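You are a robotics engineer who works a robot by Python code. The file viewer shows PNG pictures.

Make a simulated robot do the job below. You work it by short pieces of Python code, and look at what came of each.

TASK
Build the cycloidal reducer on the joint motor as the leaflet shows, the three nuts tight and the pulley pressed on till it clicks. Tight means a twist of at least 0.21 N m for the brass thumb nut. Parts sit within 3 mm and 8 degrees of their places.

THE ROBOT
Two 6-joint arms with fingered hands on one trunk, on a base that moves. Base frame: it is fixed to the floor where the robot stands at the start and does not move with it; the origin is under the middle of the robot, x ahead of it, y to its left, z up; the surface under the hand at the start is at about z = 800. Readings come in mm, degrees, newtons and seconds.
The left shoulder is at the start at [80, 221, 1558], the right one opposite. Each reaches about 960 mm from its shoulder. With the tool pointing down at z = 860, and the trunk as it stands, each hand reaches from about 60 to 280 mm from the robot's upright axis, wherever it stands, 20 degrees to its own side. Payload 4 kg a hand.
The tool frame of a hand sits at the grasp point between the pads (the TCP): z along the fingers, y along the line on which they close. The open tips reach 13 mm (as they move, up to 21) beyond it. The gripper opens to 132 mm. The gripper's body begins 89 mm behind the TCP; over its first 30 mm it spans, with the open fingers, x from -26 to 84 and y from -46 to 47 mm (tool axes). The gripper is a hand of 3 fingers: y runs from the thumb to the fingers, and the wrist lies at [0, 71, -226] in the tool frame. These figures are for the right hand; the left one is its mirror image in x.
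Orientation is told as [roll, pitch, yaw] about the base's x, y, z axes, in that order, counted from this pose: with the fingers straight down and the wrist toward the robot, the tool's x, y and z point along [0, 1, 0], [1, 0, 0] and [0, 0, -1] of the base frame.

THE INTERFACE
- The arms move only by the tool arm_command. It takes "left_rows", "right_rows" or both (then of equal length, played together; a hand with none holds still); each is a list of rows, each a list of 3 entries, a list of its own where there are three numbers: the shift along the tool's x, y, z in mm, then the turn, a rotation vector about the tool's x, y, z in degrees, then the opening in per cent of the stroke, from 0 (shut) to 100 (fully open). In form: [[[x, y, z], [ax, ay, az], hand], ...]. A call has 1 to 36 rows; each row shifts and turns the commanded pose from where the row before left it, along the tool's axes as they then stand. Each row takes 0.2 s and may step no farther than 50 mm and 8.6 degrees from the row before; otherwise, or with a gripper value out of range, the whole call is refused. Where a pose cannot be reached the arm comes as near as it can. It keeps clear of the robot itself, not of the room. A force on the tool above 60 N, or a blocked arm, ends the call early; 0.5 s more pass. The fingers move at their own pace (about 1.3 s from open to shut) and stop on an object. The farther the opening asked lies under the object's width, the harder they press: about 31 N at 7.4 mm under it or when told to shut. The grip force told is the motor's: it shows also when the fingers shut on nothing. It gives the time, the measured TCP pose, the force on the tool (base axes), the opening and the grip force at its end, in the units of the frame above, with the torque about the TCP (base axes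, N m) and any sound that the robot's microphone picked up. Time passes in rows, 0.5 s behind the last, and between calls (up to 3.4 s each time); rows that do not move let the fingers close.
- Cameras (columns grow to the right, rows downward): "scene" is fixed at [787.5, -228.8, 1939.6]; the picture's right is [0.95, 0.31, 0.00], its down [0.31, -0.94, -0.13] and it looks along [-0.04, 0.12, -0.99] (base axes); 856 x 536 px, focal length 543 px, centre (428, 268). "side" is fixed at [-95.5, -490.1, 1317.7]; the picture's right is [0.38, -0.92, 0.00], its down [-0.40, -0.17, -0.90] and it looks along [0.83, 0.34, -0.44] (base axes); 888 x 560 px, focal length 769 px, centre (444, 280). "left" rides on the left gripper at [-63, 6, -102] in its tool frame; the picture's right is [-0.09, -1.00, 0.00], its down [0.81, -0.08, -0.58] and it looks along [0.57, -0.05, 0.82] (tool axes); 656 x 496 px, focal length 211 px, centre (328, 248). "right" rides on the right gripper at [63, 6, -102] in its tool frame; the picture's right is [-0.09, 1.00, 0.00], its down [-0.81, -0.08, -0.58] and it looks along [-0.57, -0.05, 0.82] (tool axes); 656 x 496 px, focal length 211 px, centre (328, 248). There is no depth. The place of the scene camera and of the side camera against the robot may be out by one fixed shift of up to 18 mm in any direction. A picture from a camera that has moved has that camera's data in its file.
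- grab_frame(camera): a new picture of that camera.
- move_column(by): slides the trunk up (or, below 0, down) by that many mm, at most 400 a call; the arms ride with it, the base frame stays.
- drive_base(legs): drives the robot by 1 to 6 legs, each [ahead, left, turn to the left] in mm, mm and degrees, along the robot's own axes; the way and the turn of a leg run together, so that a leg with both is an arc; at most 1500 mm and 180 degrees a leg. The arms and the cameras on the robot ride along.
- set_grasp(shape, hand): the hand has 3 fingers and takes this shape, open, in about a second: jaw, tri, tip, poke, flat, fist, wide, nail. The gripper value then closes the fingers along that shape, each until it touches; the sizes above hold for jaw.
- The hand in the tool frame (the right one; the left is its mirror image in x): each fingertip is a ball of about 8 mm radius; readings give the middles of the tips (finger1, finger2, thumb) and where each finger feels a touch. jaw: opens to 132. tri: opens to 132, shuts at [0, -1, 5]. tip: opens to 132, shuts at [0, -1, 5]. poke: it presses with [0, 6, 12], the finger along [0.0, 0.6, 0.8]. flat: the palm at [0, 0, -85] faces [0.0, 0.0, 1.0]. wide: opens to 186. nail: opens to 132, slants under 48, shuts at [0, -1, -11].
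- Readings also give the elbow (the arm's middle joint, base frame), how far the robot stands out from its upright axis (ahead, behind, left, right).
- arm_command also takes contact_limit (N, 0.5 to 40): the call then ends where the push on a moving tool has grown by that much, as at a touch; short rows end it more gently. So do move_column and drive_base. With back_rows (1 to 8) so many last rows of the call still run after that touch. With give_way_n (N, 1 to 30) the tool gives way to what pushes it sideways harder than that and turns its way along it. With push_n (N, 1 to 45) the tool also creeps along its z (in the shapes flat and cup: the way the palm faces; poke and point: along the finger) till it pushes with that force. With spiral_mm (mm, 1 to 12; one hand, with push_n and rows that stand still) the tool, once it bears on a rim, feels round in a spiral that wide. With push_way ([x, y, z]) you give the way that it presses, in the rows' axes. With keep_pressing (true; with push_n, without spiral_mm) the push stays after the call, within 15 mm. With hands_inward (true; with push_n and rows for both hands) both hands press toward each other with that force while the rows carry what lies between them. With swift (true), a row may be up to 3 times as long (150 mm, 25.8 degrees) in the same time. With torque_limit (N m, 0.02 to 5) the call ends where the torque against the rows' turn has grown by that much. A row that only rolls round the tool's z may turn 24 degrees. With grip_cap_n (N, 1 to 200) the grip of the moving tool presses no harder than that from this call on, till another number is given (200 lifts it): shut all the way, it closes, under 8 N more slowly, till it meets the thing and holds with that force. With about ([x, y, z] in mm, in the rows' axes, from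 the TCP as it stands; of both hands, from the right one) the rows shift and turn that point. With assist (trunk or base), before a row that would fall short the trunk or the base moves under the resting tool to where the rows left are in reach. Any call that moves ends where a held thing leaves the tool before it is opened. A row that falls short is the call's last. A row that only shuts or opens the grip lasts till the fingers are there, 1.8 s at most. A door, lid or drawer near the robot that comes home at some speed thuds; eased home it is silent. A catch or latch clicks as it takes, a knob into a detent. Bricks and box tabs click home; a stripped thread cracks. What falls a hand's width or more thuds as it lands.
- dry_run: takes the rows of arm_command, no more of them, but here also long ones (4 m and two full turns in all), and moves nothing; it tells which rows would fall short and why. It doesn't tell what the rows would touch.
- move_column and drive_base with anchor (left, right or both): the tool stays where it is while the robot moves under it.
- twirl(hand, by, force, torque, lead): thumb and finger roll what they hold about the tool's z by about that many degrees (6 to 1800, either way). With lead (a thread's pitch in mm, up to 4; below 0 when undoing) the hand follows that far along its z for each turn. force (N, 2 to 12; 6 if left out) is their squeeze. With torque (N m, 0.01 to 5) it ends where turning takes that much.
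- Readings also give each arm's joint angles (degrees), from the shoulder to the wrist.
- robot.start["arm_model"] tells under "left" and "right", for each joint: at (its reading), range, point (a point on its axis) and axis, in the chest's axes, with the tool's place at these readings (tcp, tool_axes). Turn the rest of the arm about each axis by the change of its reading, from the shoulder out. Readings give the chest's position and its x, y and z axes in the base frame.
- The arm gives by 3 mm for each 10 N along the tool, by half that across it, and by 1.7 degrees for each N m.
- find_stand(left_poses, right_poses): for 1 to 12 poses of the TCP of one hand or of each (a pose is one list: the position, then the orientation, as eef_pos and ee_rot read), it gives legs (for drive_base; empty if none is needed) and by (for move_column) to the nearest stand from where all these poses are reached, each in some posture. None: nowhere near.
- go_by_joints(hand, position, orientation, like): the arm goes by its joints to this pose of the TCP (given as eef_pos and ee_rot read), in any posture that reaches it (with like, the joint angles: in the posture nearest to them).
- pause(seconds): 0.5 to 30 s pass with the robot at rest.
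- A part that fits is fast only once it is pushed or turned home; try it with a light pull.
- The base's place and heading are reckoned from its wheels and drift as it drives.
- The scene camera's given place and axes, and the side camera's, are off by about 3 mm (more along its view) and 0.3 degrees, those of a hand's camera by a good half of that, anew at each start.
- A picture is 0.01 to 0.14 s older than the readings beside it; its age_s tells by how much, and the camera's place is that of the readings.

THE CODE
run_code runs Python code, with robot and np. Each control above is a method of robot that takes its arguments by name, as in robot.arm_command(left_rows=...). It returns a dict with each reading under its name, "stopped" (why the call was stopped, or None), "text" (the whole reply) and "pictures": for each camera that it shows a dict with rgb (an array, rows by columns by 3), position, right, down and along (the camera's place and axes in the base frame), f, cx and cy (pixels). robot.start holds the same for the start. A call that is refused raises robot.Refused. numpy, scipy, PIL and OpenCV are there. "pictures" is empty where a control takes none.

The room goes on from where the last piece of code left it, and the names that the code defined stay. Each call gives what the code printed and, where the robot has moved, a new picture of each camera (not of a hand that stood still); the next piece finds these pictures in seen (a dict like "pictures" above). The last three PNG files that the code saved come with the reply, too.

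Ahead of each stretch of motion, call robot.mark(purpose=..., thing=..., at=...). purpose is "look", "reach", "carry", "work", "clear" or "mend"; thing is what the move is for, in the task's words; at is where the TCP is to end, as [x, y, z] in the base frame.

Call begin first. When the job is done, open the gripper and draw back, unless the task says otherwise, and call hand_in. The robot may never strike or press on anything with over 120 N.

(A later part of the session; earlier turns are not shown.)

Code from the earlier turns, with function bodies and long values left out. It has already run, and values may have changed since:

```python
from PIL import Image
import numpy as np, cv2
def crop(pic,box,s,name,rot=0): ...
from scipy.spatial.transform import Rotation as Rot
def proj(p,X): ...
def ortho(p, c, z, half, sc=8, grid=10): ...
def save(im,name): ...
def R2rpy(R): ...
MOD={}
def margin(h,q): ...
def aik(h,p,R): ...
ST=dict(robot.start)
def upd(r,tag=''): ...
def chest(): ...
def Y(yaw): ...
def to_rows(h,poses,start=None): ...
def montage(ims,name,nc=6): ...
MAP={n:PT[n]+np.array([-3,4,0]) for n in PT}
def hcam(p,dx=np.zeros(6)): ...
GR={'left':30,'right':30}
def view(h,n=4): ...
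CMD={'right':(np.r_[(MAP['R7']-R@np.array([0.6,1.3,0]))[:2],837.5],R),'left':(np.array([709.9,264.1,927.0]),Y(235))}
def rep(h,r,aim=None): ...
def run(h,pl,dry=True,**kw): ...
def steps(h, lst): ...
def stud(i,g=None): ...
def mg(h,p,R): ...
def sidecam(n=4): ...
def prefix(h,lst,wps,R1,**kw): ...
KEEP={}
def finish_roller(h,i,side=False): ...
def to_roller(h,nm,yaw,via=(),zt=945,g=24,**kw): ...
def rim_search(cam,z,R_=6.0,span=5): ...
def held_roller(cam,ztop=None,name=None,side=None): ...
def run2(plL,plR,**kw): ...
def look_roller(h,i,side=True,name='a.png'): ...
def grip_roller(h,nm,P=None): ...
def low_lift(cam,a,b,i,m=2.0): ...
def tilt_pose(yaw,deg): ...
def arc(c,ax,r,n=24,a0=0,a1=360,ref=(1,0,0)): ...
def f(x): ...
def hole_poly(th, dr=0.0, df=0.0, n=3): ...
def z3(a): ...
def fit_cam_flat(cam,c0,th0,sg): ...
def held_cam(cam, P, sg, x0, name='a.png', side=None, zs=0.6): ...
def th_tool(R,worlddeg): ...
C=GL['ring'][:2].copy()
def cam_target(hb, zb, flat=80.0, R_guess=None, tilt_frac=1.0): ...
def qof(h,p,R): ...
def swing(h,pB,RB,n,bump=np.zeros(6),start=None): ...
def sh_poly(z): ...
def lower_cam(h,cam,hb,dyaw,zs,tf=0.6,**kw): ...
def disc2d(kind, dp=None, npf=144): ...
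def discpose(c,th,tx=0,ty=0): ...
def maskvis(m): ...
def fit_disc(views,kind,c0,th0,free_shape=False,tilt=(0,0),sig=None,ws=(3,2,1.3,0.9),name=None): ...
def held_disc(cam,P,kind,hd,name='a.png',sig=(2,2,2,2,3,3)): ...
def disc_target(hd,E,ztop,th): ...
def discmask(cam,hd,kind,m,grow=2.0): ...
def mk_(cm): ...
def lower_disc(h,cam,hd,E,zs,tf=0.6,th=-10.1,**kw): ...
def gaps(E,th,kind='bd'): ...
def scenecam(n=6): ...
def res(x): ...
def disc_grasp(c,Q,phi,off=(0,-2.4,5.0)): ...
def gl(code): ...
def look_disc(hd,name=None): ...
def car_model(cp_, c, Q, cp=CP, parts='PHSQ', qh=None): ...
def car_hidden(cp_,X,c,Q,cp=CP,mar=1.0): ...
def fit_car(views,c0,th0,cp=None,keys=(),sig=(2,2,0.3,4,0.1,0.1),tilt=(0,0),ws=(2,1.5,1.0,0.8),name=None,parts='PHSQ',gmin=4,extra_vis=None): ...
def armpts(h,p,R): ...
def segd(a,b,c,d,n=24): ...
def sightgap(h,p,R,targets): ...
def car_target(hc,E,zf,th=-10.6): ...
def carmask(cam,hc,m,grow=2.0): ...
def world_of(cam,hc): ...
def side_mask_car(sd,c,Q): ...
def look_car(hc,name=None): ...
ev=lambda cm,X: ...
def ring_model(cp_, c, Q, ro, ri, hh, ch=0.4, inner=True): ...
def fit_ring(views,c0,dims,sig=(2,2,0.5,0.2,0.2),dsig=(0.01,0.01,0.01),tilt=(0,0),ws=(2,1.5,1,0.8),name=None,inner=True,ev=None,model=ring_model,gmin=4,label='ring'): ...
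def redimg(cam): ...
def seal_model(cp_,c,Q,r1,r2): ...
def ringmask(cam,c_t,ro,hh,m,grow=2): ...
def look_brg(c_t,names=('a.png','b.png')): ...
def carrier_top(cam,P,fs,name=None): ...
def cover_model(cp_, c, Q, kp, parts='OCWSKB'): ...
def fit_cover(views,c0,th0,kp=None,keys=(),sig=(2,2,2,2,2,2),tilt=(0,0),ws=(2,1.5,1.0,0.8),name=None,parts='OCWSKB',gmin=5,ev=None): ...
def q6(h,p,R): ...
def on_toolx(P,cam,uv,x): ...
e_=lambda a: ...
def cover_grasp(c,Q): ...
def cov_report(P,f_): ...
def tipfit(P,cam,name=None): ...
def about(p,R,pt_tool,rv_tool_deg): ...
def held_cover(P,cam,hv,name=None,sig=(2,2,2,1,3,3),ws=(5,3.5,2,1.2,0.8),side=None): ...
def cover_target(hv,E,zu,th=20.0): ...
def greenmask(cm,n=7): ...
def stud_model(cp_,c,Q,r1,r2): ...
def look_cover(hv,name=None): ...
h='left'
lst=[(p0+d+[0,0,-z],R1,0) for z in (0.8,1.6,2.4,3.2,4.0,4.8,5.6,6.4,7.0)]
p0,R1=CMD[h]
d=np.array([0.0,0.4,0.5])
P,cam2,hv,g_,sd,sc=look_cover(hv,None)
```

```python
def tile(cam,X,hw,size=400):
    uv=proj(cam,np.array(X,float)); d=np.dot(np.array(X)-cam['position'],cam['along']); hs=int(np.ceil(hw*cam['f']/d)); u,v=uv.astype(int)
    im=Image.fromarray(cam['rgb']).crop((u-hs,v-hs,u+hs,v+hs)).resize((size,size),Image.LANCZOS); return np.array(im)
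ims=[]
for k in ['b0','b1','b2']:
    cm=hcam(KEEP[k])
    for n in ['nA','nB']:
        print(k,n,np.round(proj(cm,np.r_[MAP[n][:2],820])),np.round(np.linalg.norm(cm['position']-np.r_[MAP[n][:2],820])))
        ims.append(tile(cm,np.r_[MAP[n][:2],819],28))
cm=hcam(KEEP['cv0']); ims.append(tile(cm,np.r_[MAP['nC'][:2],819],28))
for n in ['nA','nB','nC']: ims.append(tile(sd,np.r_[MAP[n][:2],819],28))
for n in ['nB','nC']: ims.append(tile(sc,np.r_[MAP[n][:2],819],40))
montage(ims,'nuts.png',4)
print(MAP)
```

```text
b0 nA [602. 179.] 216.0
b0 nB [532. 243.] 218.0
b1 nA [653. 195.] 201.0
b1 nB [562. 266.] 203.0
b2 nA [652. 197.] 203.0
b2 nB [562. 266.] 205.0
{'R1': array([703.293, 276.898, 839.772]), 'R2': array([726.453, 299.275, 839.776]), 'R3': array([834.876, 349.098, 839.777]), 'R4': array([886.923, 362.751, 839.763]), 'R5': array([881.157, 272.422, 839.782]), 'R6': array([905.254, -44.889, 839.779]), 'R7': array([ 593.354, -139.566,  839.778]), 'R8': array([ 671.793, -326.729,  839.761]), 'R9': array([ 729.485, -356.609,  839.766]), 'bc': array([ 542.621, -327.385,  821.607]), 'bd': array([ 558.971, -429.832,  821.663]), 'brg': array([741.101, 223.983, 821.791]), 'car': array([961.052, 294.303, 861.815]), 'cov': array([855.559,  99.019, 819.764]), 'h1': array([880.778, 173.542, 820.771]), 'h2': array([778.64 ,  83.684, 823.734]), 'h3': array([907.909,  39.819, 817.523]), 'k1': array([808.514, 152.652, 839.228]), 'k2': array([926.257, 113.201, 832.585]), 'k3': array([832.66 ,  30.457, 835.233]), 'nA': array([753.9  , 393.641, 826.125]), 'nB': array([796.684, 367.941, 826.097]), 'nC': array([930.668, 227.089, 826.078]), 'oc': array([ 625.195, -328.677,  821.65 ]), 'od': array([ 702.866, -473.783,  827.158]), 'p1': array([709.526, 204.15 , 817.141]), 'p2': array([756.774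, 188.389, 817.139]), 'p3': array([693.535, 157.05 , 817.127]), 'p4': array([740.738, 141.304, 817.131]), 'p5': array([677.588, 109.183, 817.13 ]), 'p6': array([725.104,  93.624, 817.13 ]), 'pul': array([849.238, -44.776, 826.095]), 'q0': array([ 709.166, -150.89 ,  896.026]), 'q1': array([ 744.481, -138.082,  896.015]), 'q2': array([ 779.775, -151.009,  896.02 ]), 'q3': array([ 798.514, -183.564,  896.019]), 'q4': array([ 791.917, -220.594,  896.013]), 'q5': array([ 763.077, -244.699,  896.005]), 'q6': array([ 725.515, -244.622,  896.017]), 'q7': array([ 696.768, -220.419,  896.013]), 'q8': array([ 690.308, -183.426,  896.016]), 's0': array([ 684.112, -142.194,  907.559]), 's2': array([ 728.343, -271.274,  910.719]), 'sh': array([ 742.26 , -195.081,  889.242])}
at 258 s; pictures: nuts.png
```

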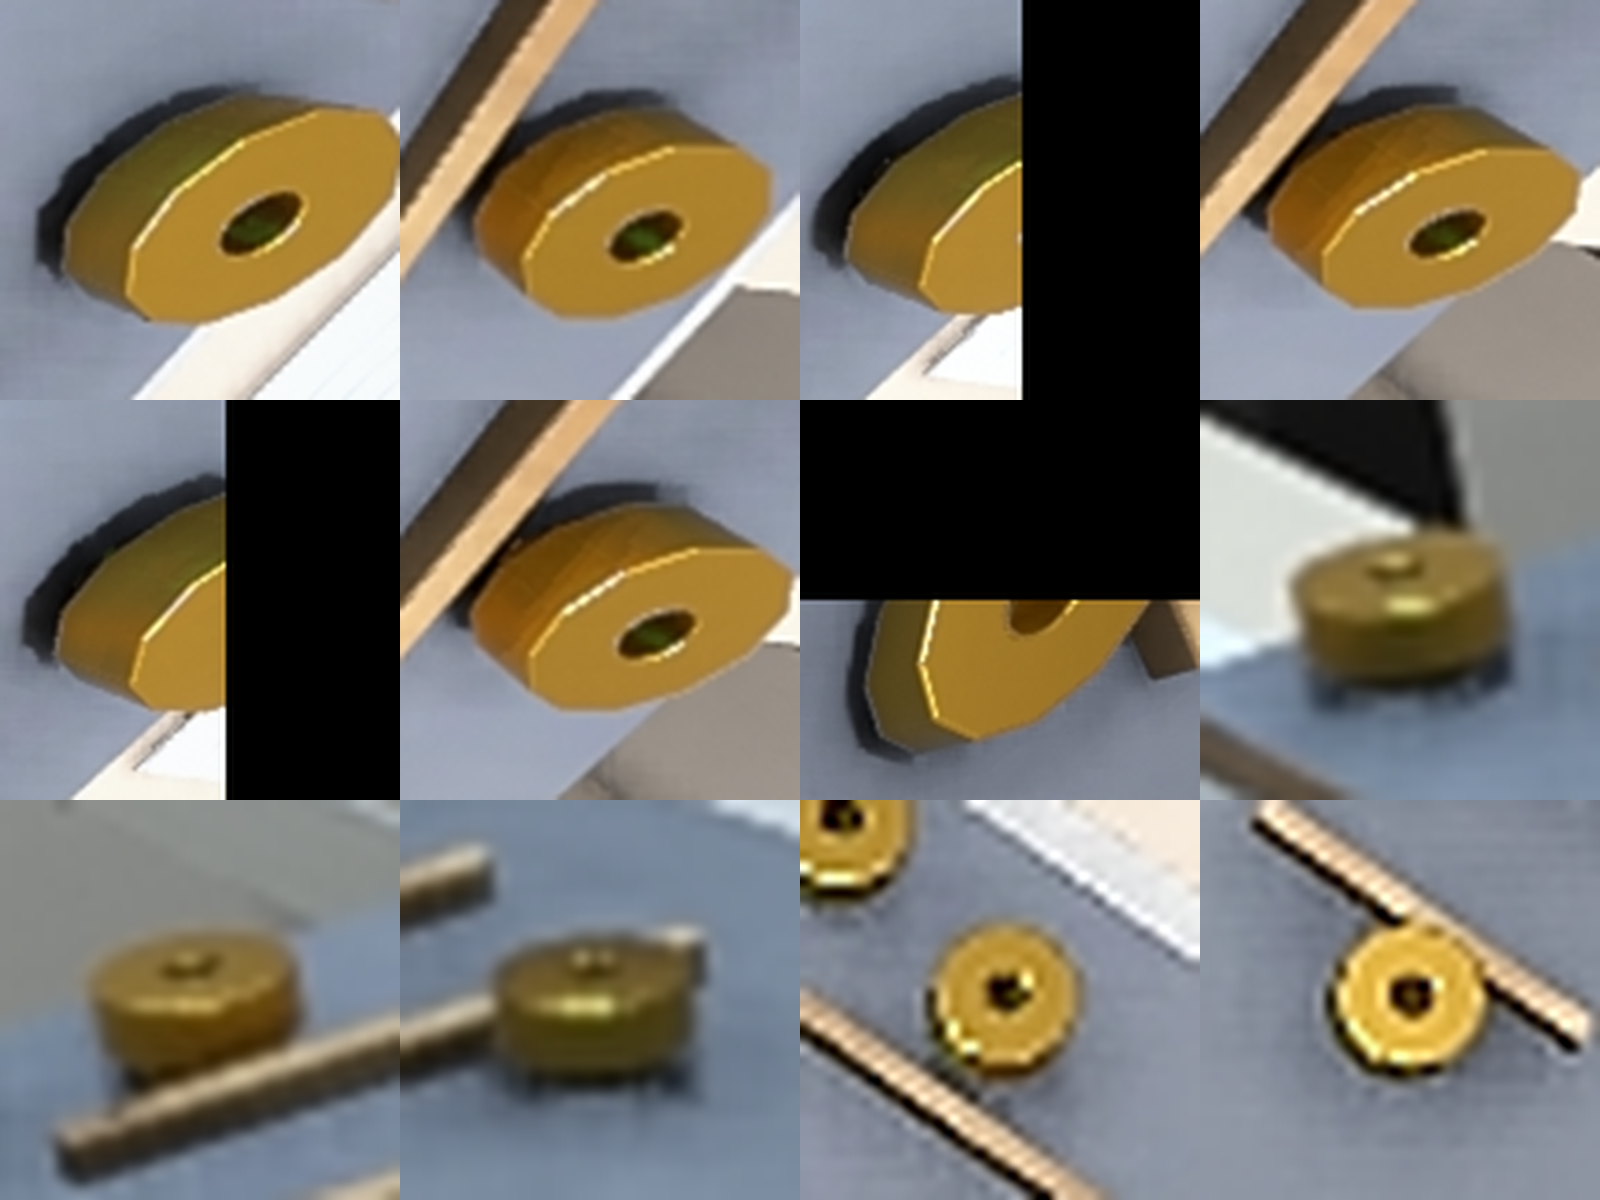

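```python
im=ortho(sc,(850,320),820,140,sc=4,grid=20); save(im,'corner.png')
for nm,p in [('nA',np.r_[MAP['nA'][:2],826]),('nB',np.r_[MAP['nB'][:2],826]),('nC',np.r_[MAP['nC'][:2],826]),('pul',np.r_[MAP['pul'][:2],826])]+[('s%d'%i,np.r_[stud(i)[:2],922]) for i in range(3)]+[('C',np.r_[C[:2],930])]:
    print(nm,' '.join('%d:%d'%(y,mg('left',p,Y(y))) for y in range(0,360,10)))
for nm,p in [('s%d'%i,np.r_[stud(i)[:2],922]) for i in range(3)]+[('C',np.r_[C[:2],930]),('pul',np.r_[MAP['pul'][:2],826])]:
    print('right',nm,' '.join('%d:%d'%(y,mg('right',p,Y(y))) for y in range(0,360,10)))
print(Y(0),Y(90)); print(ST['left_joints'] if 'left_joints' in ST else [k for k in ST])
```

```text
nA 0:0 10:-2 20:-3 30:-3 40:-3 50:-2 60:0 70:1 80:4 90:8 100:13 110:18 120:23 130:29 140:35 150:42 160:48 170:52 180:40 190:26 200:11 210:-5 220:6 230:22 240:37 250:49 260:50 270:43 280:37 290:31 300:25 310:19 320:14 330:9 340:5 350:2
nB 0:0 10:0 20:-1 30:-1 40:0 50:0 60:2 70:5 80:8 90:12 100:17 110:22 120:28 130:34 140:40 150:46 160:53 170:45 180:32 190:17 200:1 210:0 220:16 230:31 240:44 250:53 260:47 270:40 280:34 290:28 300:23 310:17 320:13 330:9 340:5 350:2
nC 0:-9 10:-9 20:-9 30:-9 40:-9 50:-9 60:-9 70:23 80:28 90:31 100:36 110:41 120:46 130:52 140:57 150:45 160:32 170:17 180:0 190:1 200:18 210:33 220:46 230:57 240:52 250:46 260:40 270:35 280:31 290:28 300:22 310:-9 320:-9 330:-9 340:-9 350:-9
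pul 0:15 10:15 20:16 30:18 40:20 50:24 60:29 70:34 80:39 90:45 100:51 110:53 120:41 130:28 140:13 150:-3 160:4 170:21 180:35 190:48 200:54 210:48 220:42 230:37 240:31 250:26 260:22 270:19 280:16 290:15 300:15 310:14 320:-9 330:-9 340:-9 350:-9
s0 0:-8 10:-3 20:1 30:6 40:12 50:18 60:24 70:30 80:36 90:41 100:30 110:18 120:5 130:-7 140:5 150:18 160:30 170:41 180:36 190:30 200:24 210:18 220:12 230:6 240:1 250:-3 260:-8 270:-11 280:-15 290:-17 300:-19 310:-19 320:-19 330:-17 340:-15 350:-11
s1 0:0 10:3 20:6 30:10 40:15 50:20 60:25 70:31 80:36 90:42 100:41 110:30 120:17 130:4 140:-7 150:6 160:19 170:31 180:42 190:41 200:36 210:30 220:24 230:19 240:14 250:10 260:6 270:2 280:0 290:-1 300:-2 310:-3 320:-3 330:-3 340:-2 350:-1
s2 0:7 10:10 20:14 30:19 40:24 50:29 60:35 70:40 80:45 90:37 100:25 110:12 120:0 130:-1 140:12 150:25 160:36 170:46 180:40 190:35 200:29 210:24 220:19 230:14 240:11 250:7 260:5 270:4 280:4 290:4 300:6 310:7 320:5 330:4 340:4 350:5
C 0:-3 10:0 20:4 30:9 40:15 50:20 60:26 70:32 80:38 90:42 100:31 110:19 120:7 130:-5 140:3 150:16 160:28 170:39 180:39 190:34 200:28 210:22 220:16 230:11 240:6 250:1 260:-2 270:-5 280:-8 290:-10 300:-12 310:-12 320:-12 330:-11 340:-9 350:-6
right s0 0:-21 10:-22 20:-23 30:-22 40:-20 50:-17 60:-13 70:-9 80:-4 90:0 100:6 110:12 120:18 130:24 140:31 150:37 160:36 170:28 180:15 190:2 200:-4 210:9 220:22 230:34 240:37 250:34 260:27 270:21 280:14 290:8 300:2 310:-2 320:-7 330:-12 340:-16 350:-19
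right s1 0:-12 10:-12 20:-12 30:-11 40:-9 50:-6 60:-2 70:1 80:5 90:10 100:16 110:22 120:27 130:33 140:39 150:40 160:30 170:18 180:5 190:-7 200:5 210:18 220:30 230:41 240:39 250:33 260:27 270:21 280:16 290:10 300:5 310:1 320:-3 330:-6 340:-9 350:-11
right s2 0:-21 10:-20 20:-18 30:-16 40:-12 50:-8 60:-3 70:1 80:7 90:13 100:19 110:25 120:31 130:37 140:38 150:27 160:15 170:1 180:-3 190:9 200:22 210:33 220:40 230:34 240:28 250:21 260:15 270:9 280:3 290:-1 300:-6 310:-10 320:-14 330:-17 340:-20 350:-21
right C 0:-21 10:-21 20:-21 30:-19 40:-16 50:-13 60:-8 70:-4 80:0 90:6 100:12 110:18 120:24 130:30 140:36 150:38 160:27 170:15 180:2 190:-5 200:8 210:20 220:32 230:40 240:34 250:28 260:22 270:15 280:9 290:4 300:-1 310:-6 320:-10 330:-14 340:-17 350:-20
right pul 0:-9 10:-9 20:-9 30:-9 40:-9 50:-9 60:-9 70:-9 80:-9 90:-9 100:-9 110:13 120:29 130:36 140:42 150:46 160:50 170:43 180:29 190:12 200:-4 210:6 220:23 230:38 240:51 250:48 260:44 270:38 280:32 290:21 300:-9 310:-9 320:-9 330:-9 340:-9 350:-9
[[ 0.  1.  0.]
 [ 1.  0.  0.]
 [ 0.  0. -1.]] [[-1.  0.  0.]
 [ 0.  1.  0.]
 [ 0.  0. -1.]]
['stopped', 'text', 'time_s', 'left_eef_pos', 'left_ee_rot', 'left_ft_force', 'left_wrist_torque', 'left_finger_gap', 'left_gripper_force', 'left_shape', 'left_fingertips', 'left_joint angles', 'left_elbow', 'right_eef_pos', 'right_ee_rot', 'right_ft_force', 'right_wrist_torque', 'right_finger_gap', 'right_gripper_force', 'right_shape', 'right_fingertips', 'right_joint angles', 'right_elbow', 'trunk travel left (down, up)', 'robot x, y, heading', 'stands out', 'chest position', 'chest axes', 'pictures', 'arm_model', "left joints allow a turn about the tool's z of", "right joints allow a turn about the tool's z of", 'left_mean force', 'right_mean force', 'right_touch', 'stopped in row 9 (right hand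)', 'left_touch', 'stopped in row 7 (right hand)', 'stopped in row 5 (right hand)', 'stopped in row 4 (right hand)', 'stopped in row 8 (left hand)']
at 258 s; pictures: corner.png
```

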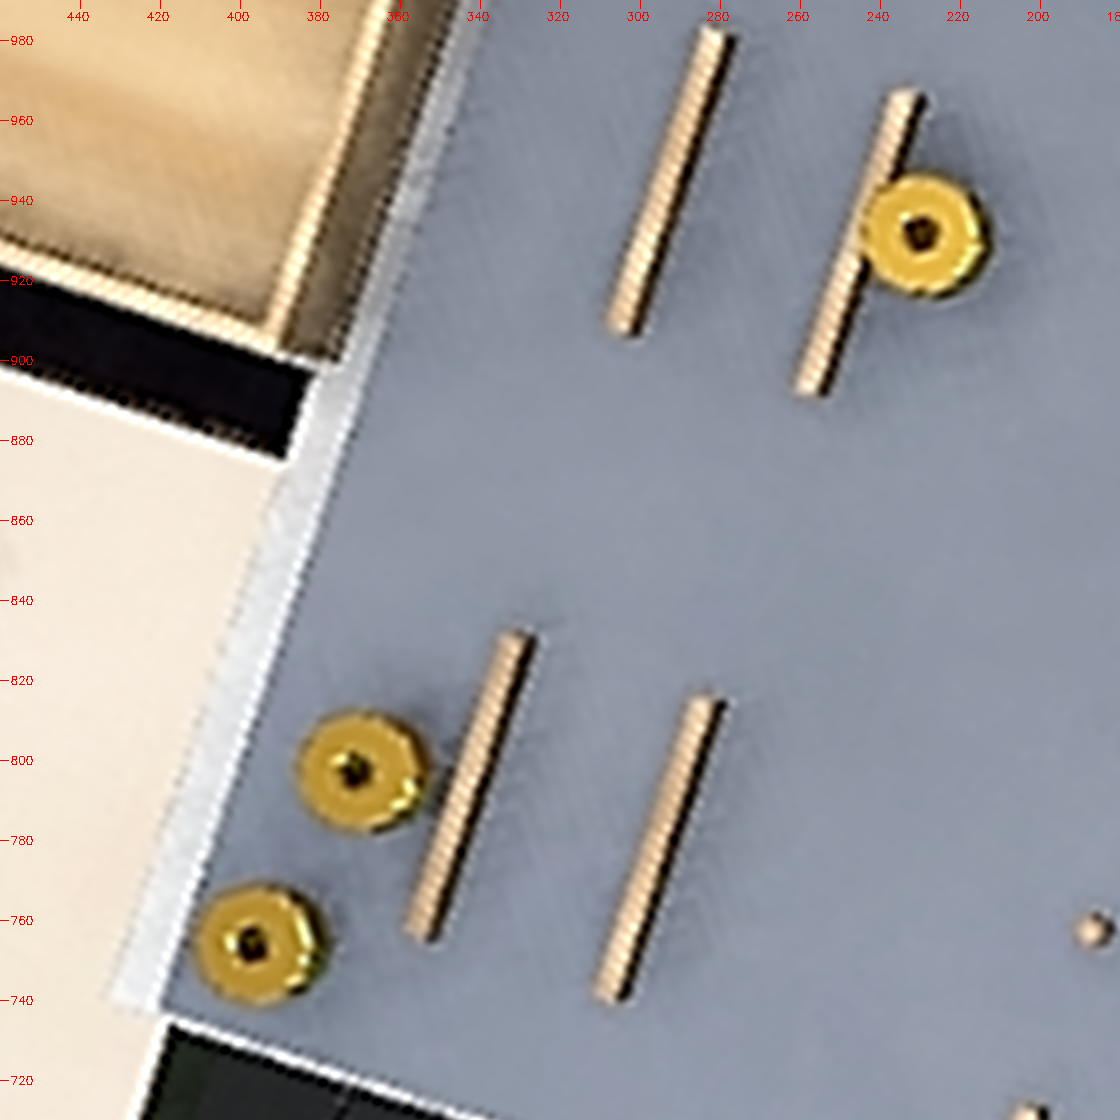

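```python
for j in robot.start['arm_model']['left']['joints'] if 'joints' in robot.start['arm_model']['left'] else [robot.start['arm_model']['left']]: print(j)
print(ST['left_joint angles'], ST['trunk travel left (down, up)'], ST['chest position'], ST['chest axes'])
c_,M_=chest()
for nm,p in [('nB',np.r_[MAP['nB'][:2],826]),('nC',np.r_[MAP['nC'][:2],826]),('s1',np.r_[stud(1)[:2],922])]:
    for y in (60,90,120,162,200,240,280,300,320,342,20):
        s=aik('left',M_.T@(p-c_),M_.T@Y(y))
        print(nm,y,[ (np.round(q).astype(int).tolist(),int(margin('left',q))) for q in s[:3]])
```

```text
{'at': [2.31, 47.29, 0.0, 28.82, -1.65, -116.05, -2.5], 'range': [[-107.0, 107.0], [-66.0, 124.0], [0.0, 0.0], [2.0, 147.0], [-164.0, 164.0], [-115.0, 115.0], [-172.0, 172.0]], 'point': [[73.8, 220.7, 104.0], [74.2, 220.7, 0.4], [157.0, 224.1, -75.6], [376.0, 232.9, -224.9], [473.3, 236.8, -287.7], [699.1, 246.0, -342.7], [654.3, 246.0, -396.5]], 'axis': [[-0.0037, -0.0001, 1.0], [0.0404, -0.9992, 0.0001], [0.0, 0.0, 0.0], [0.0404, -0.9992, 0.0001], [-0.9708, -0.0392, 0.2365], [0.0336, -0.999, -0.0279], [0.6396, 0.0, 0.7687]], 'slides': [False, False, False, False, False, False, False], 'tcp': [629.3, 246.0, -568.6], 'tool_axes': [[0.0, 1.0, 0.0], [1.0, 0.0, 0.0042], [0.0042, 0.0, -1.0]]}
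[-46.7, 14.0, 0.0, 82.5, -34.3, -92.8, -93.8] [-755.0, 85.0] [297.8, -20.5, 1501.8] [[0.9849, -0.1733, -0.0012], [0.1733, 0.9849, 0.0015], [0.0009, -0.0017, 1.0]]
nB 60 [([40, 20, 58, 20, -112, 32], 2), ([40, 20, 58, -160, 112, -148], 2)]
nB 90 [([43, 15, 65, 33, -102, 57], 12), ([43, 15, 65, -147, 102, -123], 12)]
nB 120 [([45, 9, 73, 40, -87, 81], 28), ([45, 9, 73, -140, 87, -99], 23)]
nB 162 [([43, 1, 82, 35, -61, 118], 54), ([43, 1, 82, -145, 61, -62], 18)]
nB 200 [([36, -3, 86, 6, -44, 171], 1), ([36, -3, 86, -174, 44, -9], -10)]
nB 240 [([29, 0, 84, -31, -55, -128], 44), ([29, 0, 84, 149, 55, 52], 14)]
nB 280 [([26, 7, 76, -40, -80, -90], 34), ([26, 7, 76, 140, 80, 90], 24)]
nB 300 [([26, 11, 70, -39, -92, -74], 23), ([26, 11, 70, 141, 92, 106], 22)]
nB 320 [([27, 15, 65, -34, -102, -58], 13), ([27, 15, 65, 146, 102, 122], 13)]
nB 342 [([30, 19, 59, -25, -110, -39], 5), ([30, 19, 59, 155, 110, 141], 5)]
nB 20 [([35, 22, 54, -3, -116, -5], -1), ([35, 22, 54, 177, 116, 175], -12)]
nC 60 []
nC 90 [([22, 30, 41, 39, -83, 69], 31), ([22, 30, 41, -141, 83, -111], 23)]
nC 120 [([22, 21, 55, 41, -68, 95], 46), ([22, 21, 55, -139, 68, -85], 25)]
nC 162 [([18, 14, 66, 23, -45, 143], 29), ([18, 14, 66, -157, 45, -37], 7)]
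nC 200 [([12, 13, 67, -17, -43, -154], 18), ([12, 13, 67, 163, 43, 26], 0)]
nC 240 [([8, 19, 58, -40, -63, -104], 52), ([8, 19, 58, 140, 63, 76], 23)]
nC 280 [([7, 30, 40, -39, -83, -68], 31), ([7, 30, 40, 141, 83, 112], 23)]
nC 300 [([8, 39, 25, -33, -88, -50], 22), ([8, 39, 25, 147, 88, 130], 17)]
nC 320 []
nC 342 []
nC 20 []
s1 60 [([-23, 24, 68, 40, -89, 93], 25), ([-23, 24, 68, -140, 89, -87], 24)]
s1 90 [([-24, 18, 77, 34, -73, 120], 42), ([-24, 18, 77, -146, 73, -60], 17)]
s1 120 [([-28, 14, 82, 17, -59, 154], 17), ([-28, 14, 82, -163, 59, -26], 0)]
s1 162 [([-34, 14, 82, -19, -60, -150], 21), ([-34, 14, 82, 161, 60, 30], 2)]
s1 200 [([-38, 20, 74, -37, -79, -110], 36), ([-38, 20, 74, 143, 79, 70], 21)]
s1 240 [([-38, 29, 60, -38, -100, -75], 14), ([-38, 29, 60, 142, 100, 105], 14)]
s1 280 [([-35, 38, 44, -24, -115, -39], 0), ([-35, 38, 44, 156, 115, 141], 0)]
s1 300 [([-33, 41, 38, -12, -118, -19], -2), ([-33, 41, 38, 168, 118, 161], -3)]
s1 320 [([-31, 43, 36, 1, -119, 1], -3), ([-31, 43, 36, -179, 119, -179], -15)]
s1 342 [([-28, 41, 39, 15, -118, 22], -2), ([-28, 41, 39, -165, 118, -158], -2)]
s1 20 [([-25, 33, 52, 34, -108, 59], 6), ([-25, 33, 52, -146, 108, -121], 6)]
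at 258 s; pictures: none, as the robot has not moved
```

```python
p0,R1=CMD[h]
ty=R1[:,1]*[1,1,0]
lst=[(p0+[0,0,z]+ty*s,R1,83) for z,s in ((3,0.3),(7,0.5),(12,0.5),(17,0.5),(22,0.5),(27,0.5),(32,0.5))]
robot.mark(purpose='clear',thing='green cover',at=[float(v) for v in lst[-1][0]])
r=run(h,steps(h,lst),contact_limit=8)
sd=sidecam(8); sc=scenecam(8)
ms=greenmask(sd,5); ms[:236,452:]=1; ms[:262,463:507]=1; ms[:,556:]=1
mc=greenmask(sc,5); mc[:318,:440]=1; mc[:330,:428]=1
g_=fit_cover([(sd,ms,0.05),(sc,mc,0.1)],g_['c'],g_['th'],tilt=g_['tl'],sig=(1.5,1.5,1.5,0.3,0.5,0.5),ws=(2,1.3,0.9,0.8),parts='OCWSK',name='cov.png')
crop(sd,(390,200,580,330),7,'side.png')
```

```text
t 260.4 left meas [718.6, -191.4, 948.7] rpy [1.8, -5.9, -148.4] meas-aim [-0.4, -0.0, 3.9] F [0.2, 1.2, 0.6] T [0.01, -0.01, -0.02] gap 108.8 grip 0.0 tips [[-11.6, 63.6, 4.9], [12.1, 62.5, 4.9], [-0.1, -64.4, 4.1]] 
cover top [744.81, -193.78, 904.96] th 20.12 tilt [-0.03, -0.13] sd [0.14, 0.08, 0.11, 0.07, 0.06, 0.07] {} cams [0.0, 0.0, 0.0, -0.0, -0.0, -0.0] rms 0.15 n 459
at 260 s; pictures: scene, left, side, cov.png, side.png
```

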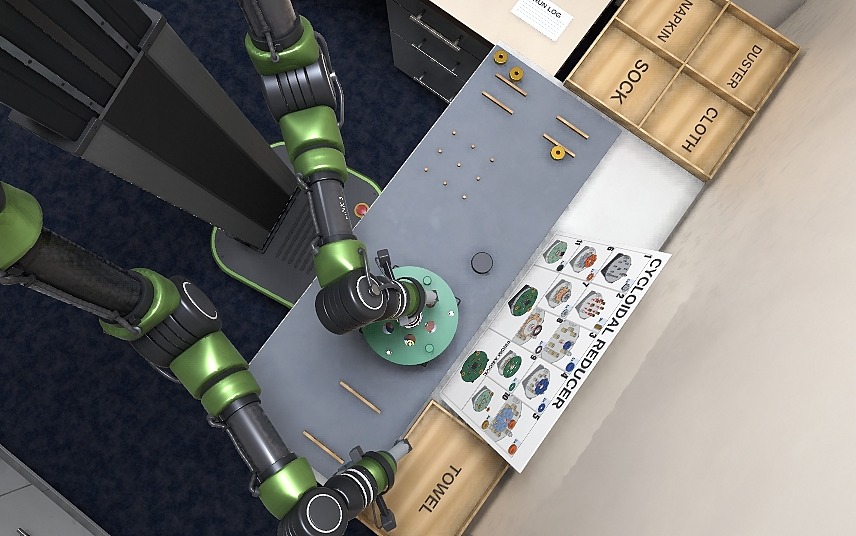

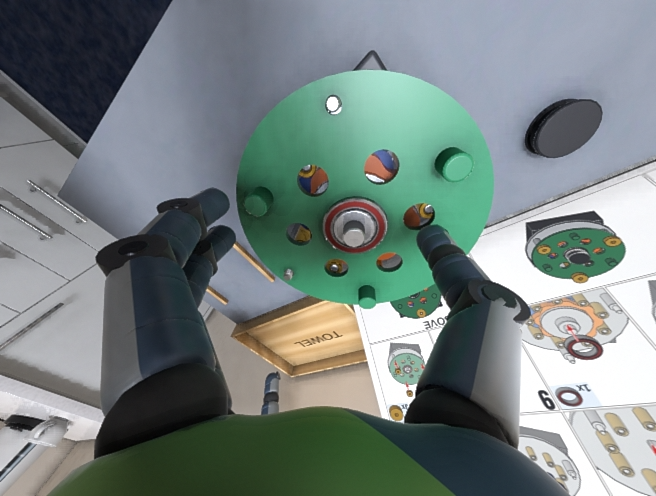

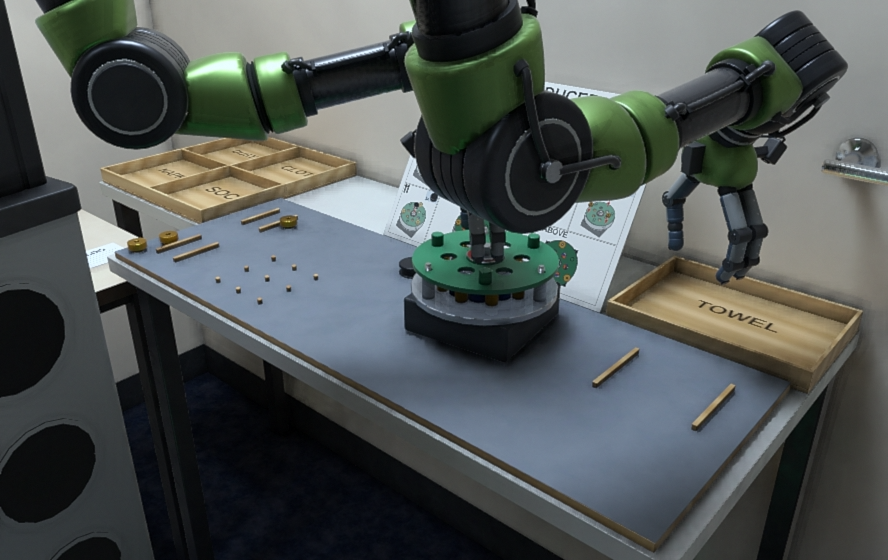

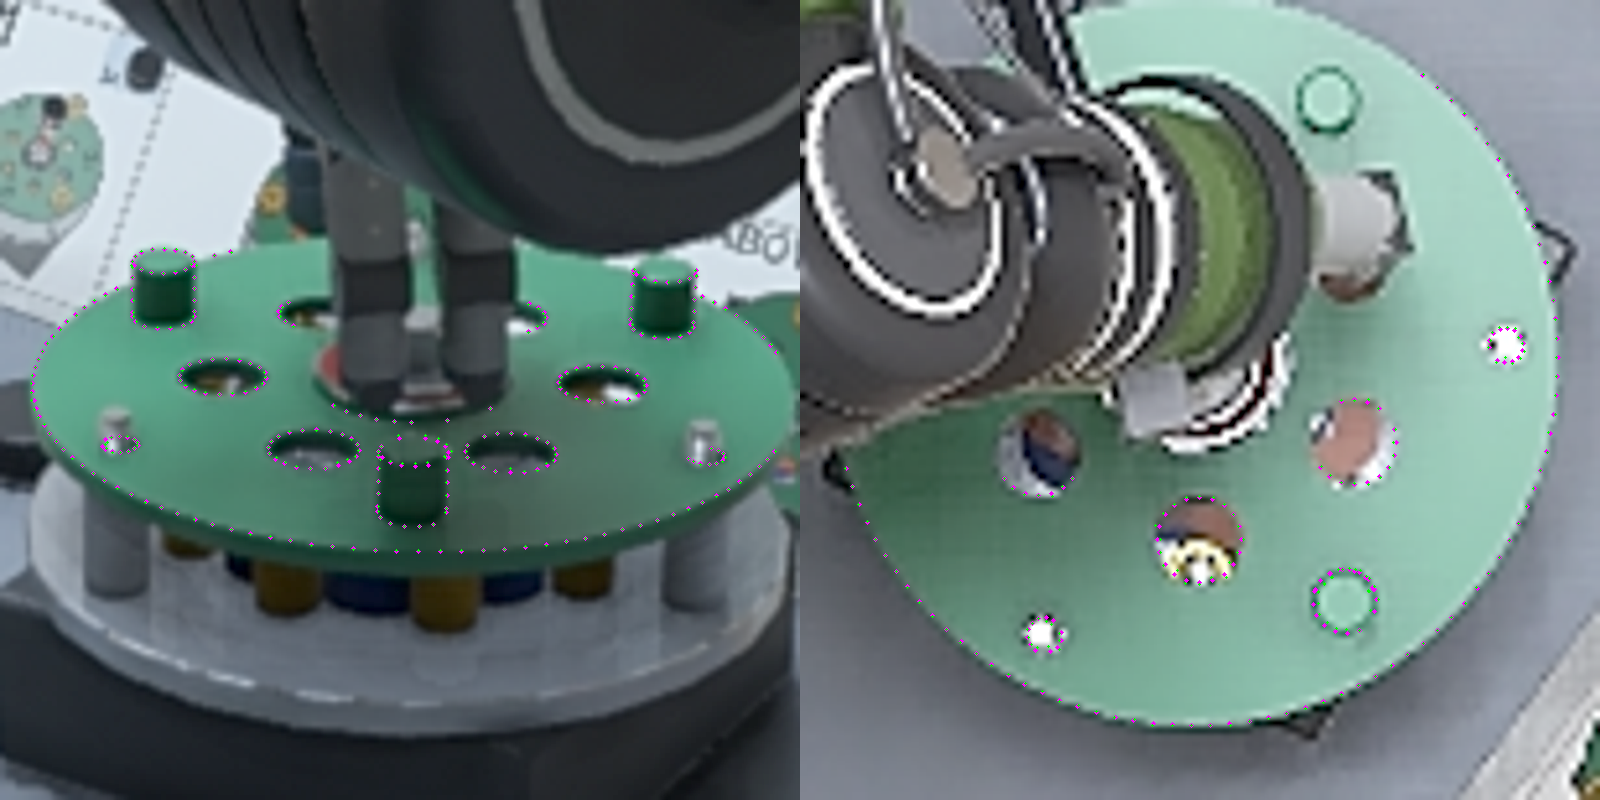

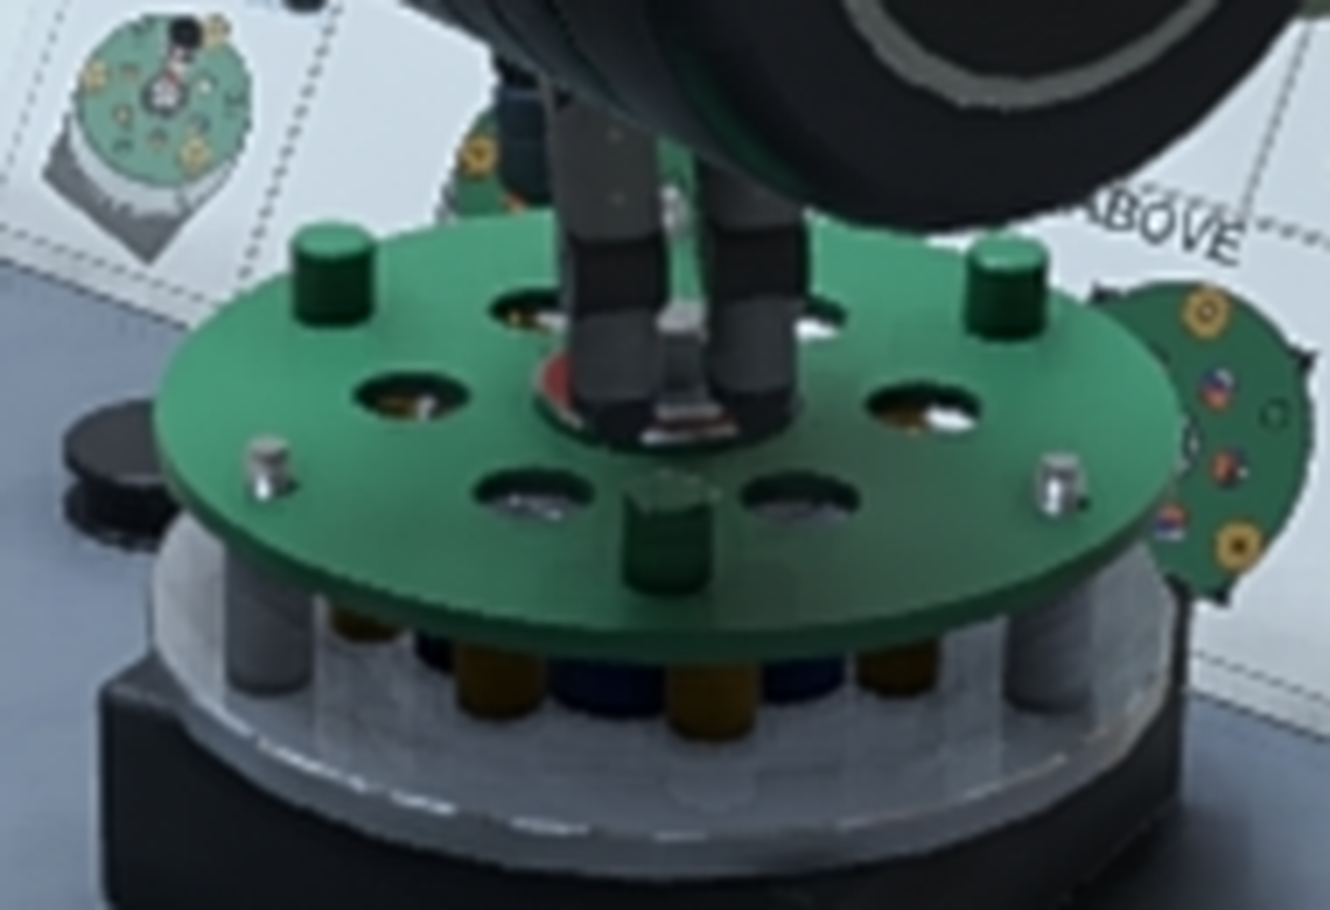

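```python
KEEP['cv7']=view(h); KEEP['side_cover']=sd; KEEP['scene_cover']=sc
COV=dict(g_)
pH=np.r_[MAP['nA'][:2],868]; RH=Y(120)
robot.mark(purpose='reach',thing='brass thumb nut',at=[float(MAP['nA'][0]),float(MAP['nA'][1]),828.0])
r=upd(robot.set_grasp(shape='tip',hand='left')); GR[h]=100.0; rep(h,r)
print(r['text'])
sw=swing(h,pH,RH,24,bump=np.array([0,0,0,0,0,0]))
pp,RR=CMD[h]
for p,R,g in sw:
    print(np.round(p).tolist(),np.round(R2rpy(R)).tolist(),'tilt %.0f'%np.degrees(np.arccos(-R[2,2])),'step %.0f %.1f'%(np.linalg.norm(p-pp),np.degrees(Rot.from_matrix(RR.T@R).magnitude())),'mg %.0f'%mg(h,p,R)); pp,RR=p,R
P=view(h); save(P['rgb'],'hand.png')
```

```text
t 261.2 left meas [718.4, -191.5, 948.6] rpy [1.8, -5.9, -148.4] F [-0.1, 0.4, 0.0] T [-0.03, 0.0, 0.03] gap 132.0 grip 0.1 tips [[-11.8, 74.8, 5.5], [11.8, 73.9, 6.4], [0.5, -75.8, 4.1]] 
time_s: 261.2
left_eef_pos: [718.8, -191.3, 948.2]
left_ee_rot: [1.8, -5.9, -148.4]
left_ft_force: [-0.1, 0.4, 0.0]
left_wrist_torque: [-0.03, 0.0, 0.03]
left_finger_gap: 132.0
left_gripper_force: 0.1
left_shape: tip
left_fingertips: [[-11.8, 74.8, 5.5], [11.8, 73.9, 6.4], [0.5, -75.8, 4.1]]
left_joint angles: [-46.7, 14.3, 0.0, 87.3, -34.4, -97.2, -96.7]
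left_elbow: [482.7, 75.6, 1148.4]
right_eef_pos: [771.4, -450.0, 944.1]
right_ee_rot: [0.3, 0.1, -131.7]
right_ft_force: [0.1, -0.3, -0.6]
right_wrist_torque: [0.04, 0.02, -0.02]
right_finger_gap: 73.2
right_gripper_force: 0.0
right_shape: jaw
right_fingertips: [[12.3, 42.9, 5.0], [-11.7, 44.5, 5.1], [-0.6, -45.5, 3.7]]
right_joint angles: [23.4, 12.0, 0.0, 89.0, 39.6, -92.9, 103.2]
right_elbow: [434.3, -310.0, 1144.4]
trunk travel left (down, up): [-755.0, 85.0]
robot x, y, heading: [295.1, -17.3, -10.1]
stands out: [618.0, 290.0, 320.0, 469.0]
chest position: [299.5, -20.6, 1502.3]
chest axes: [[0.9849, -0.1732, -0.0022], [0.1732, 0.9849, 0.0012], [0.0019, -0.0015, 1.0]]
[731.0, -186.0, 942.0] [4.0, -8.0, -143.0] tilt 9 step 14 6.6 mg 19
[747.0, -179.0, 938.0] [6.0, -10.0, -136.0] tilt 12 step 17 7.8 mg 19
[764.0, -169.0, 935.0] [8.0, -13.0, -129.0] tilt 16 step 20 8.8 mg 19
[784.0, -157.0, 933.0] [10.0, -16.0, -120.0] tilt 19 step 24 9.8 mg 19
[806.0, -141.0, 930.0] [12.0, -20.0, -111.0] tilt 23 step 27 10.7 mg 19
[829.0, -121.0, 928.0] [13.0, -24.0, -100.0] tilt 27 step 31 11.5 mg 19
[852.0, -97.0, 927.0] [13.0, -28.0, -88.0] tilt 31 step 34 12.3 mg 18
[875.0, -67.0, 925.0] [11.0, -32.0, -76.0] tilt 34 step 37 12.9 mg 18
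[896.0, -32.0, 923.0] [9.0, -35.0, -61.0] tilt 36 step 40 13.4 mg 18
[913.0, 7.0, 921.0] [6.0, -38.0, -46.0] tilt 38 step 43 13.7 mg 18
[925.0, 49.0, 918.0] [1.0, -39.0, -30.0] tilt 39 step 44 14.0 mg 18
[932.0, 94.0, 914.0] [-3.0, -39.0, -13.0] tilt 39 step 45 14.2 mg 18
[933.0, 139.0, 909.0] [-8.0, -38.0, 3.0] tilt 38 step 45 14.2 mg 18
[928.0, 183.0, 904.0] [-11.0, -35.0, 19.0] tilt 37 step 45 14.1 mg 18
[918.0, 225.0, 898.0] [-14.0, -32.0, 33.0] tilt 34 step 43 13.9 mg 18
[902.0, 262.0, 892.0] [-15.0, -28.0, 47.0] tilt 31 step 41 13.5 mg 18
[884.0, 295.0, 886.0] [-16.0, -23.0, 59.0] tilt 28 step 38 13.1 mg 18
[863.0, 322.0, 881.0] [-15.0, -19.0, 71.0] tilt 24 step 35 12.5 mg 18
[841.0, 344.0, 876.0] [-13.0, -15.0, 81.0] tilt 20 step 31 11.8 mg 18
[820.0, 361.0, 872.0] [-11.0, -11.0, 91.0] tilt 15 step 28 11.0 mg 18
[800.0, 374.0, 870.0] [-8.0, -7.0, 99.0] tilt 11 step 24 10.1 mg 18
[782.0, 383.0, 868.0] [-6.0, -4.0, 107.0] tilt 7 step 20 9.1 mg 18
[767.0, 389.0, 868.0] [-3.0, -2.0, 114.0] tilt 3 step 17 8.0 mg 18
[754.0, 394.0, 868.0] [0.0, 0.0, 120.0] tilt 0 step 13 6.8 mg 18
at 261 s; pictures: scene, left, side, hand.png
```

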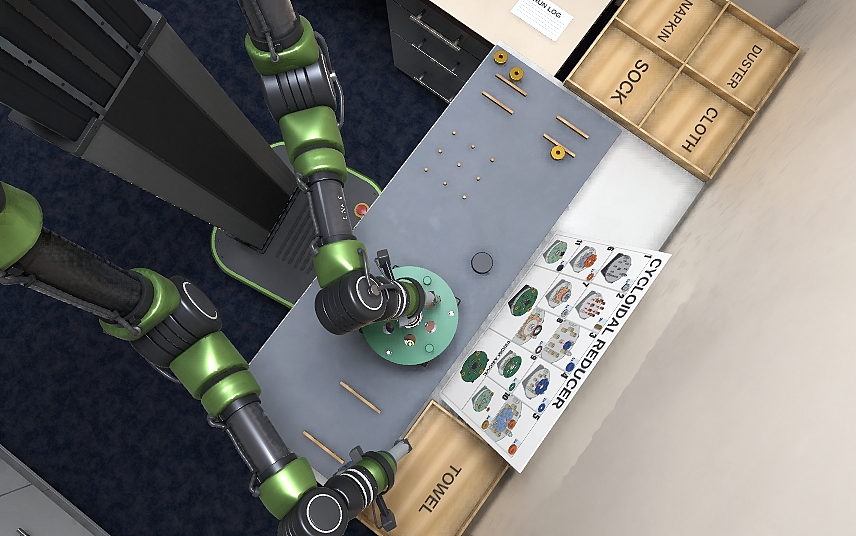

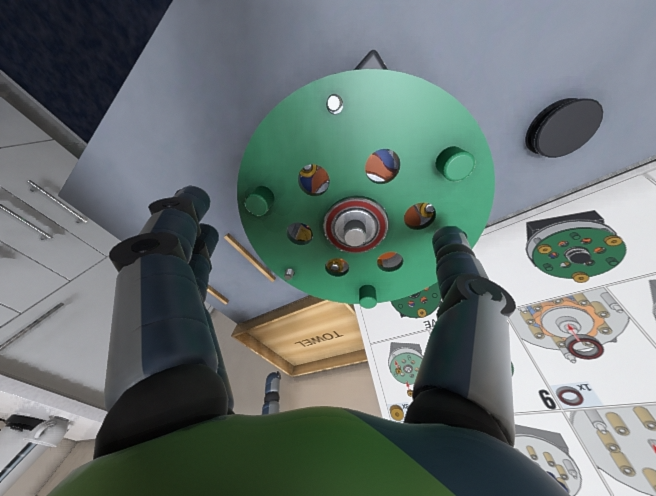

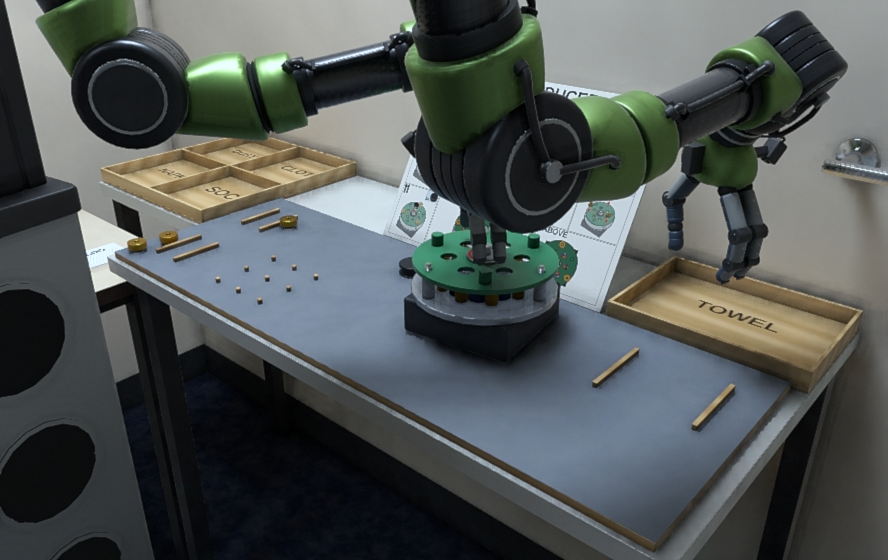

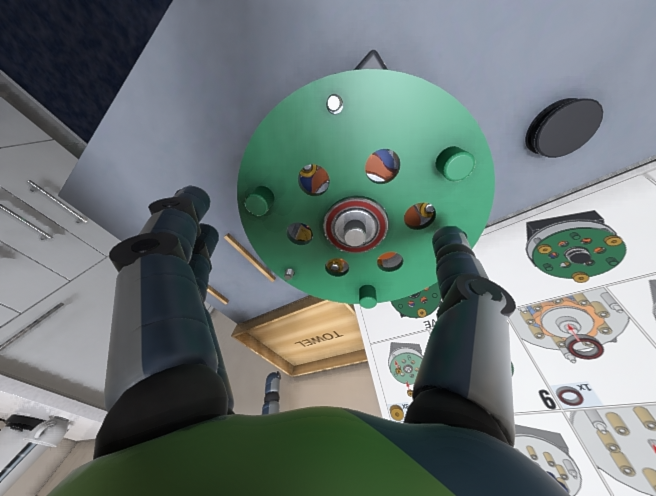

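```python
def turnpath(h,pB,yawA,yawB,n,lean,zb,g,xb=0):
    pA,RA=CMD[h]; out=[]; dA=Rot.from_matrix(RA@Y(yawA).T).as_rotvec(); c_,M_=chest(); S=c_+M_@MOD[h]['pt'][1]
    for i in range(1,n+1):
        u=i/n; s=0.35*u+0.65*u*u*(3-2*u); p=pA+(pB-pA)*s+np.array([xb,0,zb])*np.sin(np.pi*s)
        w=0.6*u+0.4*u*u*(3-2*u); e=(p-S)*[1,1,0]; e/=np.linalg.norm(e); ax=np.cross([0,0,-1.0],e)
        R=Rot.from_rotvec(ax*np.radians(lean)*np.sin(np.pi*w)**1.3+dA*(1-w)).as_matrix()@Y(yawA+(yawB-yawA)*w)
        out.append((p,R,GR[h]+(g-GR[h])*min(1,u/0.7)))
    return out,CMD[h]
pl=turnpath(h,pH,211.4,480,22,20,40,36,xb=30)
pp,RR=CMD[h]
for p,R,g in pl[0]:
    print(np.round(p).tolist(),np.round(qof(h,p,R)).tolist(),'tilt %.0f'%np.degrees(np.arccos(-R[2,2])),'step %.0f %.1f'%(np.linalg.norm(p-pp),np.degrees(Rot.from_matrix(RR.T@R).magnitude())),'mg %.0f'%mg(h,p,R),'g %.0f'%g); pp,RR=p,R
print(robot.dry_run(left_rows=to_rows(h,*pl))['text'][:600])
```

```text
[721.0, -180.0, 946.0] [-45.0, 14.0, 87.0, -35.0, -100.0, -91.0] tilt 6 step 12 8.0 mg 15 g 96
[725.0, -164.0, 947.0] [-44.0, 13.0, 88.0, -35.0, -105.0, -85.0] tilt 6 step 16 9.2 mg 10 g 92
[729.0, -144.0, 949.0] [-42.0, 12.0, 90.0, -34.0, -109.0, -78.0] tilt 7 step 20 10.4 mg 6 g 88
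[734.0, -121.0, 950.0] [-39.0, 10.0, 93.0, -33.0, -113.0, -70.0] tilt 9 step 24 11.4 mg 2 g 83
[740.0, -95.0, 952.0] [-36.0, 8.0, 96.0, -30.0, -117.0, -61.0] tilt 11 step 27 12.2 mg -2 g 79
[745.0, -66.0, 953.0] [-32.0, 6.0, 99.0, -27.0, -121.0, -52.0] tilt 13 step 29 12.9 mg -6 g 75
[751.0, -35.0, 954.0] [-27.0, 4.0, 102.0, -22.0, -124.0, -42.0] tilt 15 step 31 13.5 mg -9 g 71
[756.0, -3.0, 954.0] [-21.0, 2.0, 104.0, -17.0, -126.0, -32.0] tilt 16 step 33 13.9 mg -11 g 67
[760.0, 31.0, 953.0] [-15.0, 0.0, 106.0, -11.0, -127.0, -22.0] tilt 18 step 34 14.2 mg -12 g 63
[764.0, 66.0, 950.0] [-9.0, -2.0, 108.0, -5.0, -127.0, -12.0] tilt 19 step 35 14.3 mg -12 g 58
[766.0, 101.0, 946.0] [-2.0, -3.0, 108.0, 1.0, -127.0, -3.0] tilt 19 step 35 14.4 mg -12 g 54
[768.0, 136.0, 941.0] [5.0, -3.0, 108.0, 7.0, -127.0, 7.0] tilt 18 step 36 14.4 mg -12 g 50
[769.0, 171.0, 934.0] [12.0, -3.0, 107.0, 13.0, -125.0, 16.0] tilt 17 step 35 14.4 mg -10 g 46
[768.0, 205.0, 927.0] [19.0, -3.0, 105.0, 19.0, -124.0, 25.0] tilt 15 step 35 14.2 mg -9 g 42
[767.0, 238.0, 918.0] [25.0, -2.0, 102.0, 23.0, -122.0, 33.0] tilt 13 step 34 14.0 mg -7 g 38
[765.0, 268.0, 909.0] [31.0, -1.0, 99.0, 28.0, -120.0, 42.0] tilt 11 step 32 13.6 mg -5 g 36
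[763.0, 297.0, 900.0] [36.0, 0.0, 96.0, 31.0, -117.0, 50.0] tilt 8 step 30 13.0 mg -2 g 36
[761.0, 323.0, 892.0] [41.0, 2.0, 93.0, 34.0, -113.0, 57.0] tilt 6 step 28 12.3 mg 2 g 36
[759.0, 346.0, 884.0] [45.0, 3.0, 90.0, 36.0, -109.0, 64.0] tilt 4 step 25 11.4 mg 6 g 36
[757.0, 366.0, 877.0] [48.0, 4.0, 88.0, 38.0, -105.0, 70.0] tilt 2 step 21 10.4 mg 10 g 36
[755.0, 382.0, 872.0] [50.0, 4.0, 86.0, 39.0, -101.0, 76.0] tilt 1 step 17 9.3 mg 14 g 36
[754.0, 394.0, 868.0] [51.0, 5.0, 85.0, 39.0, -97.0, 81.0] tilt 0 step 12 8.0 mg 18 g 36
left hand would fall short: row 5, 6, 7, 8, 9, 10, 11, 12, 13, 14, 15, 16, 17, 18, 19, 20, 21, 22 (row 5: joint 5 at its end (1 is at the shoulder); short by 17.0 mm and 8.0 degrees; another posture of the arm reaches the last pose; with assist the robot looks for a place from which the rows are in reach)
left fingertips at the last pose, as now bent (base frame): [[728.0, 464.0, 865.0], [707.0, 451.0, 864.0], [792.0, 328.0, 866.0]]
at 261 s; pictures: scene, side
```

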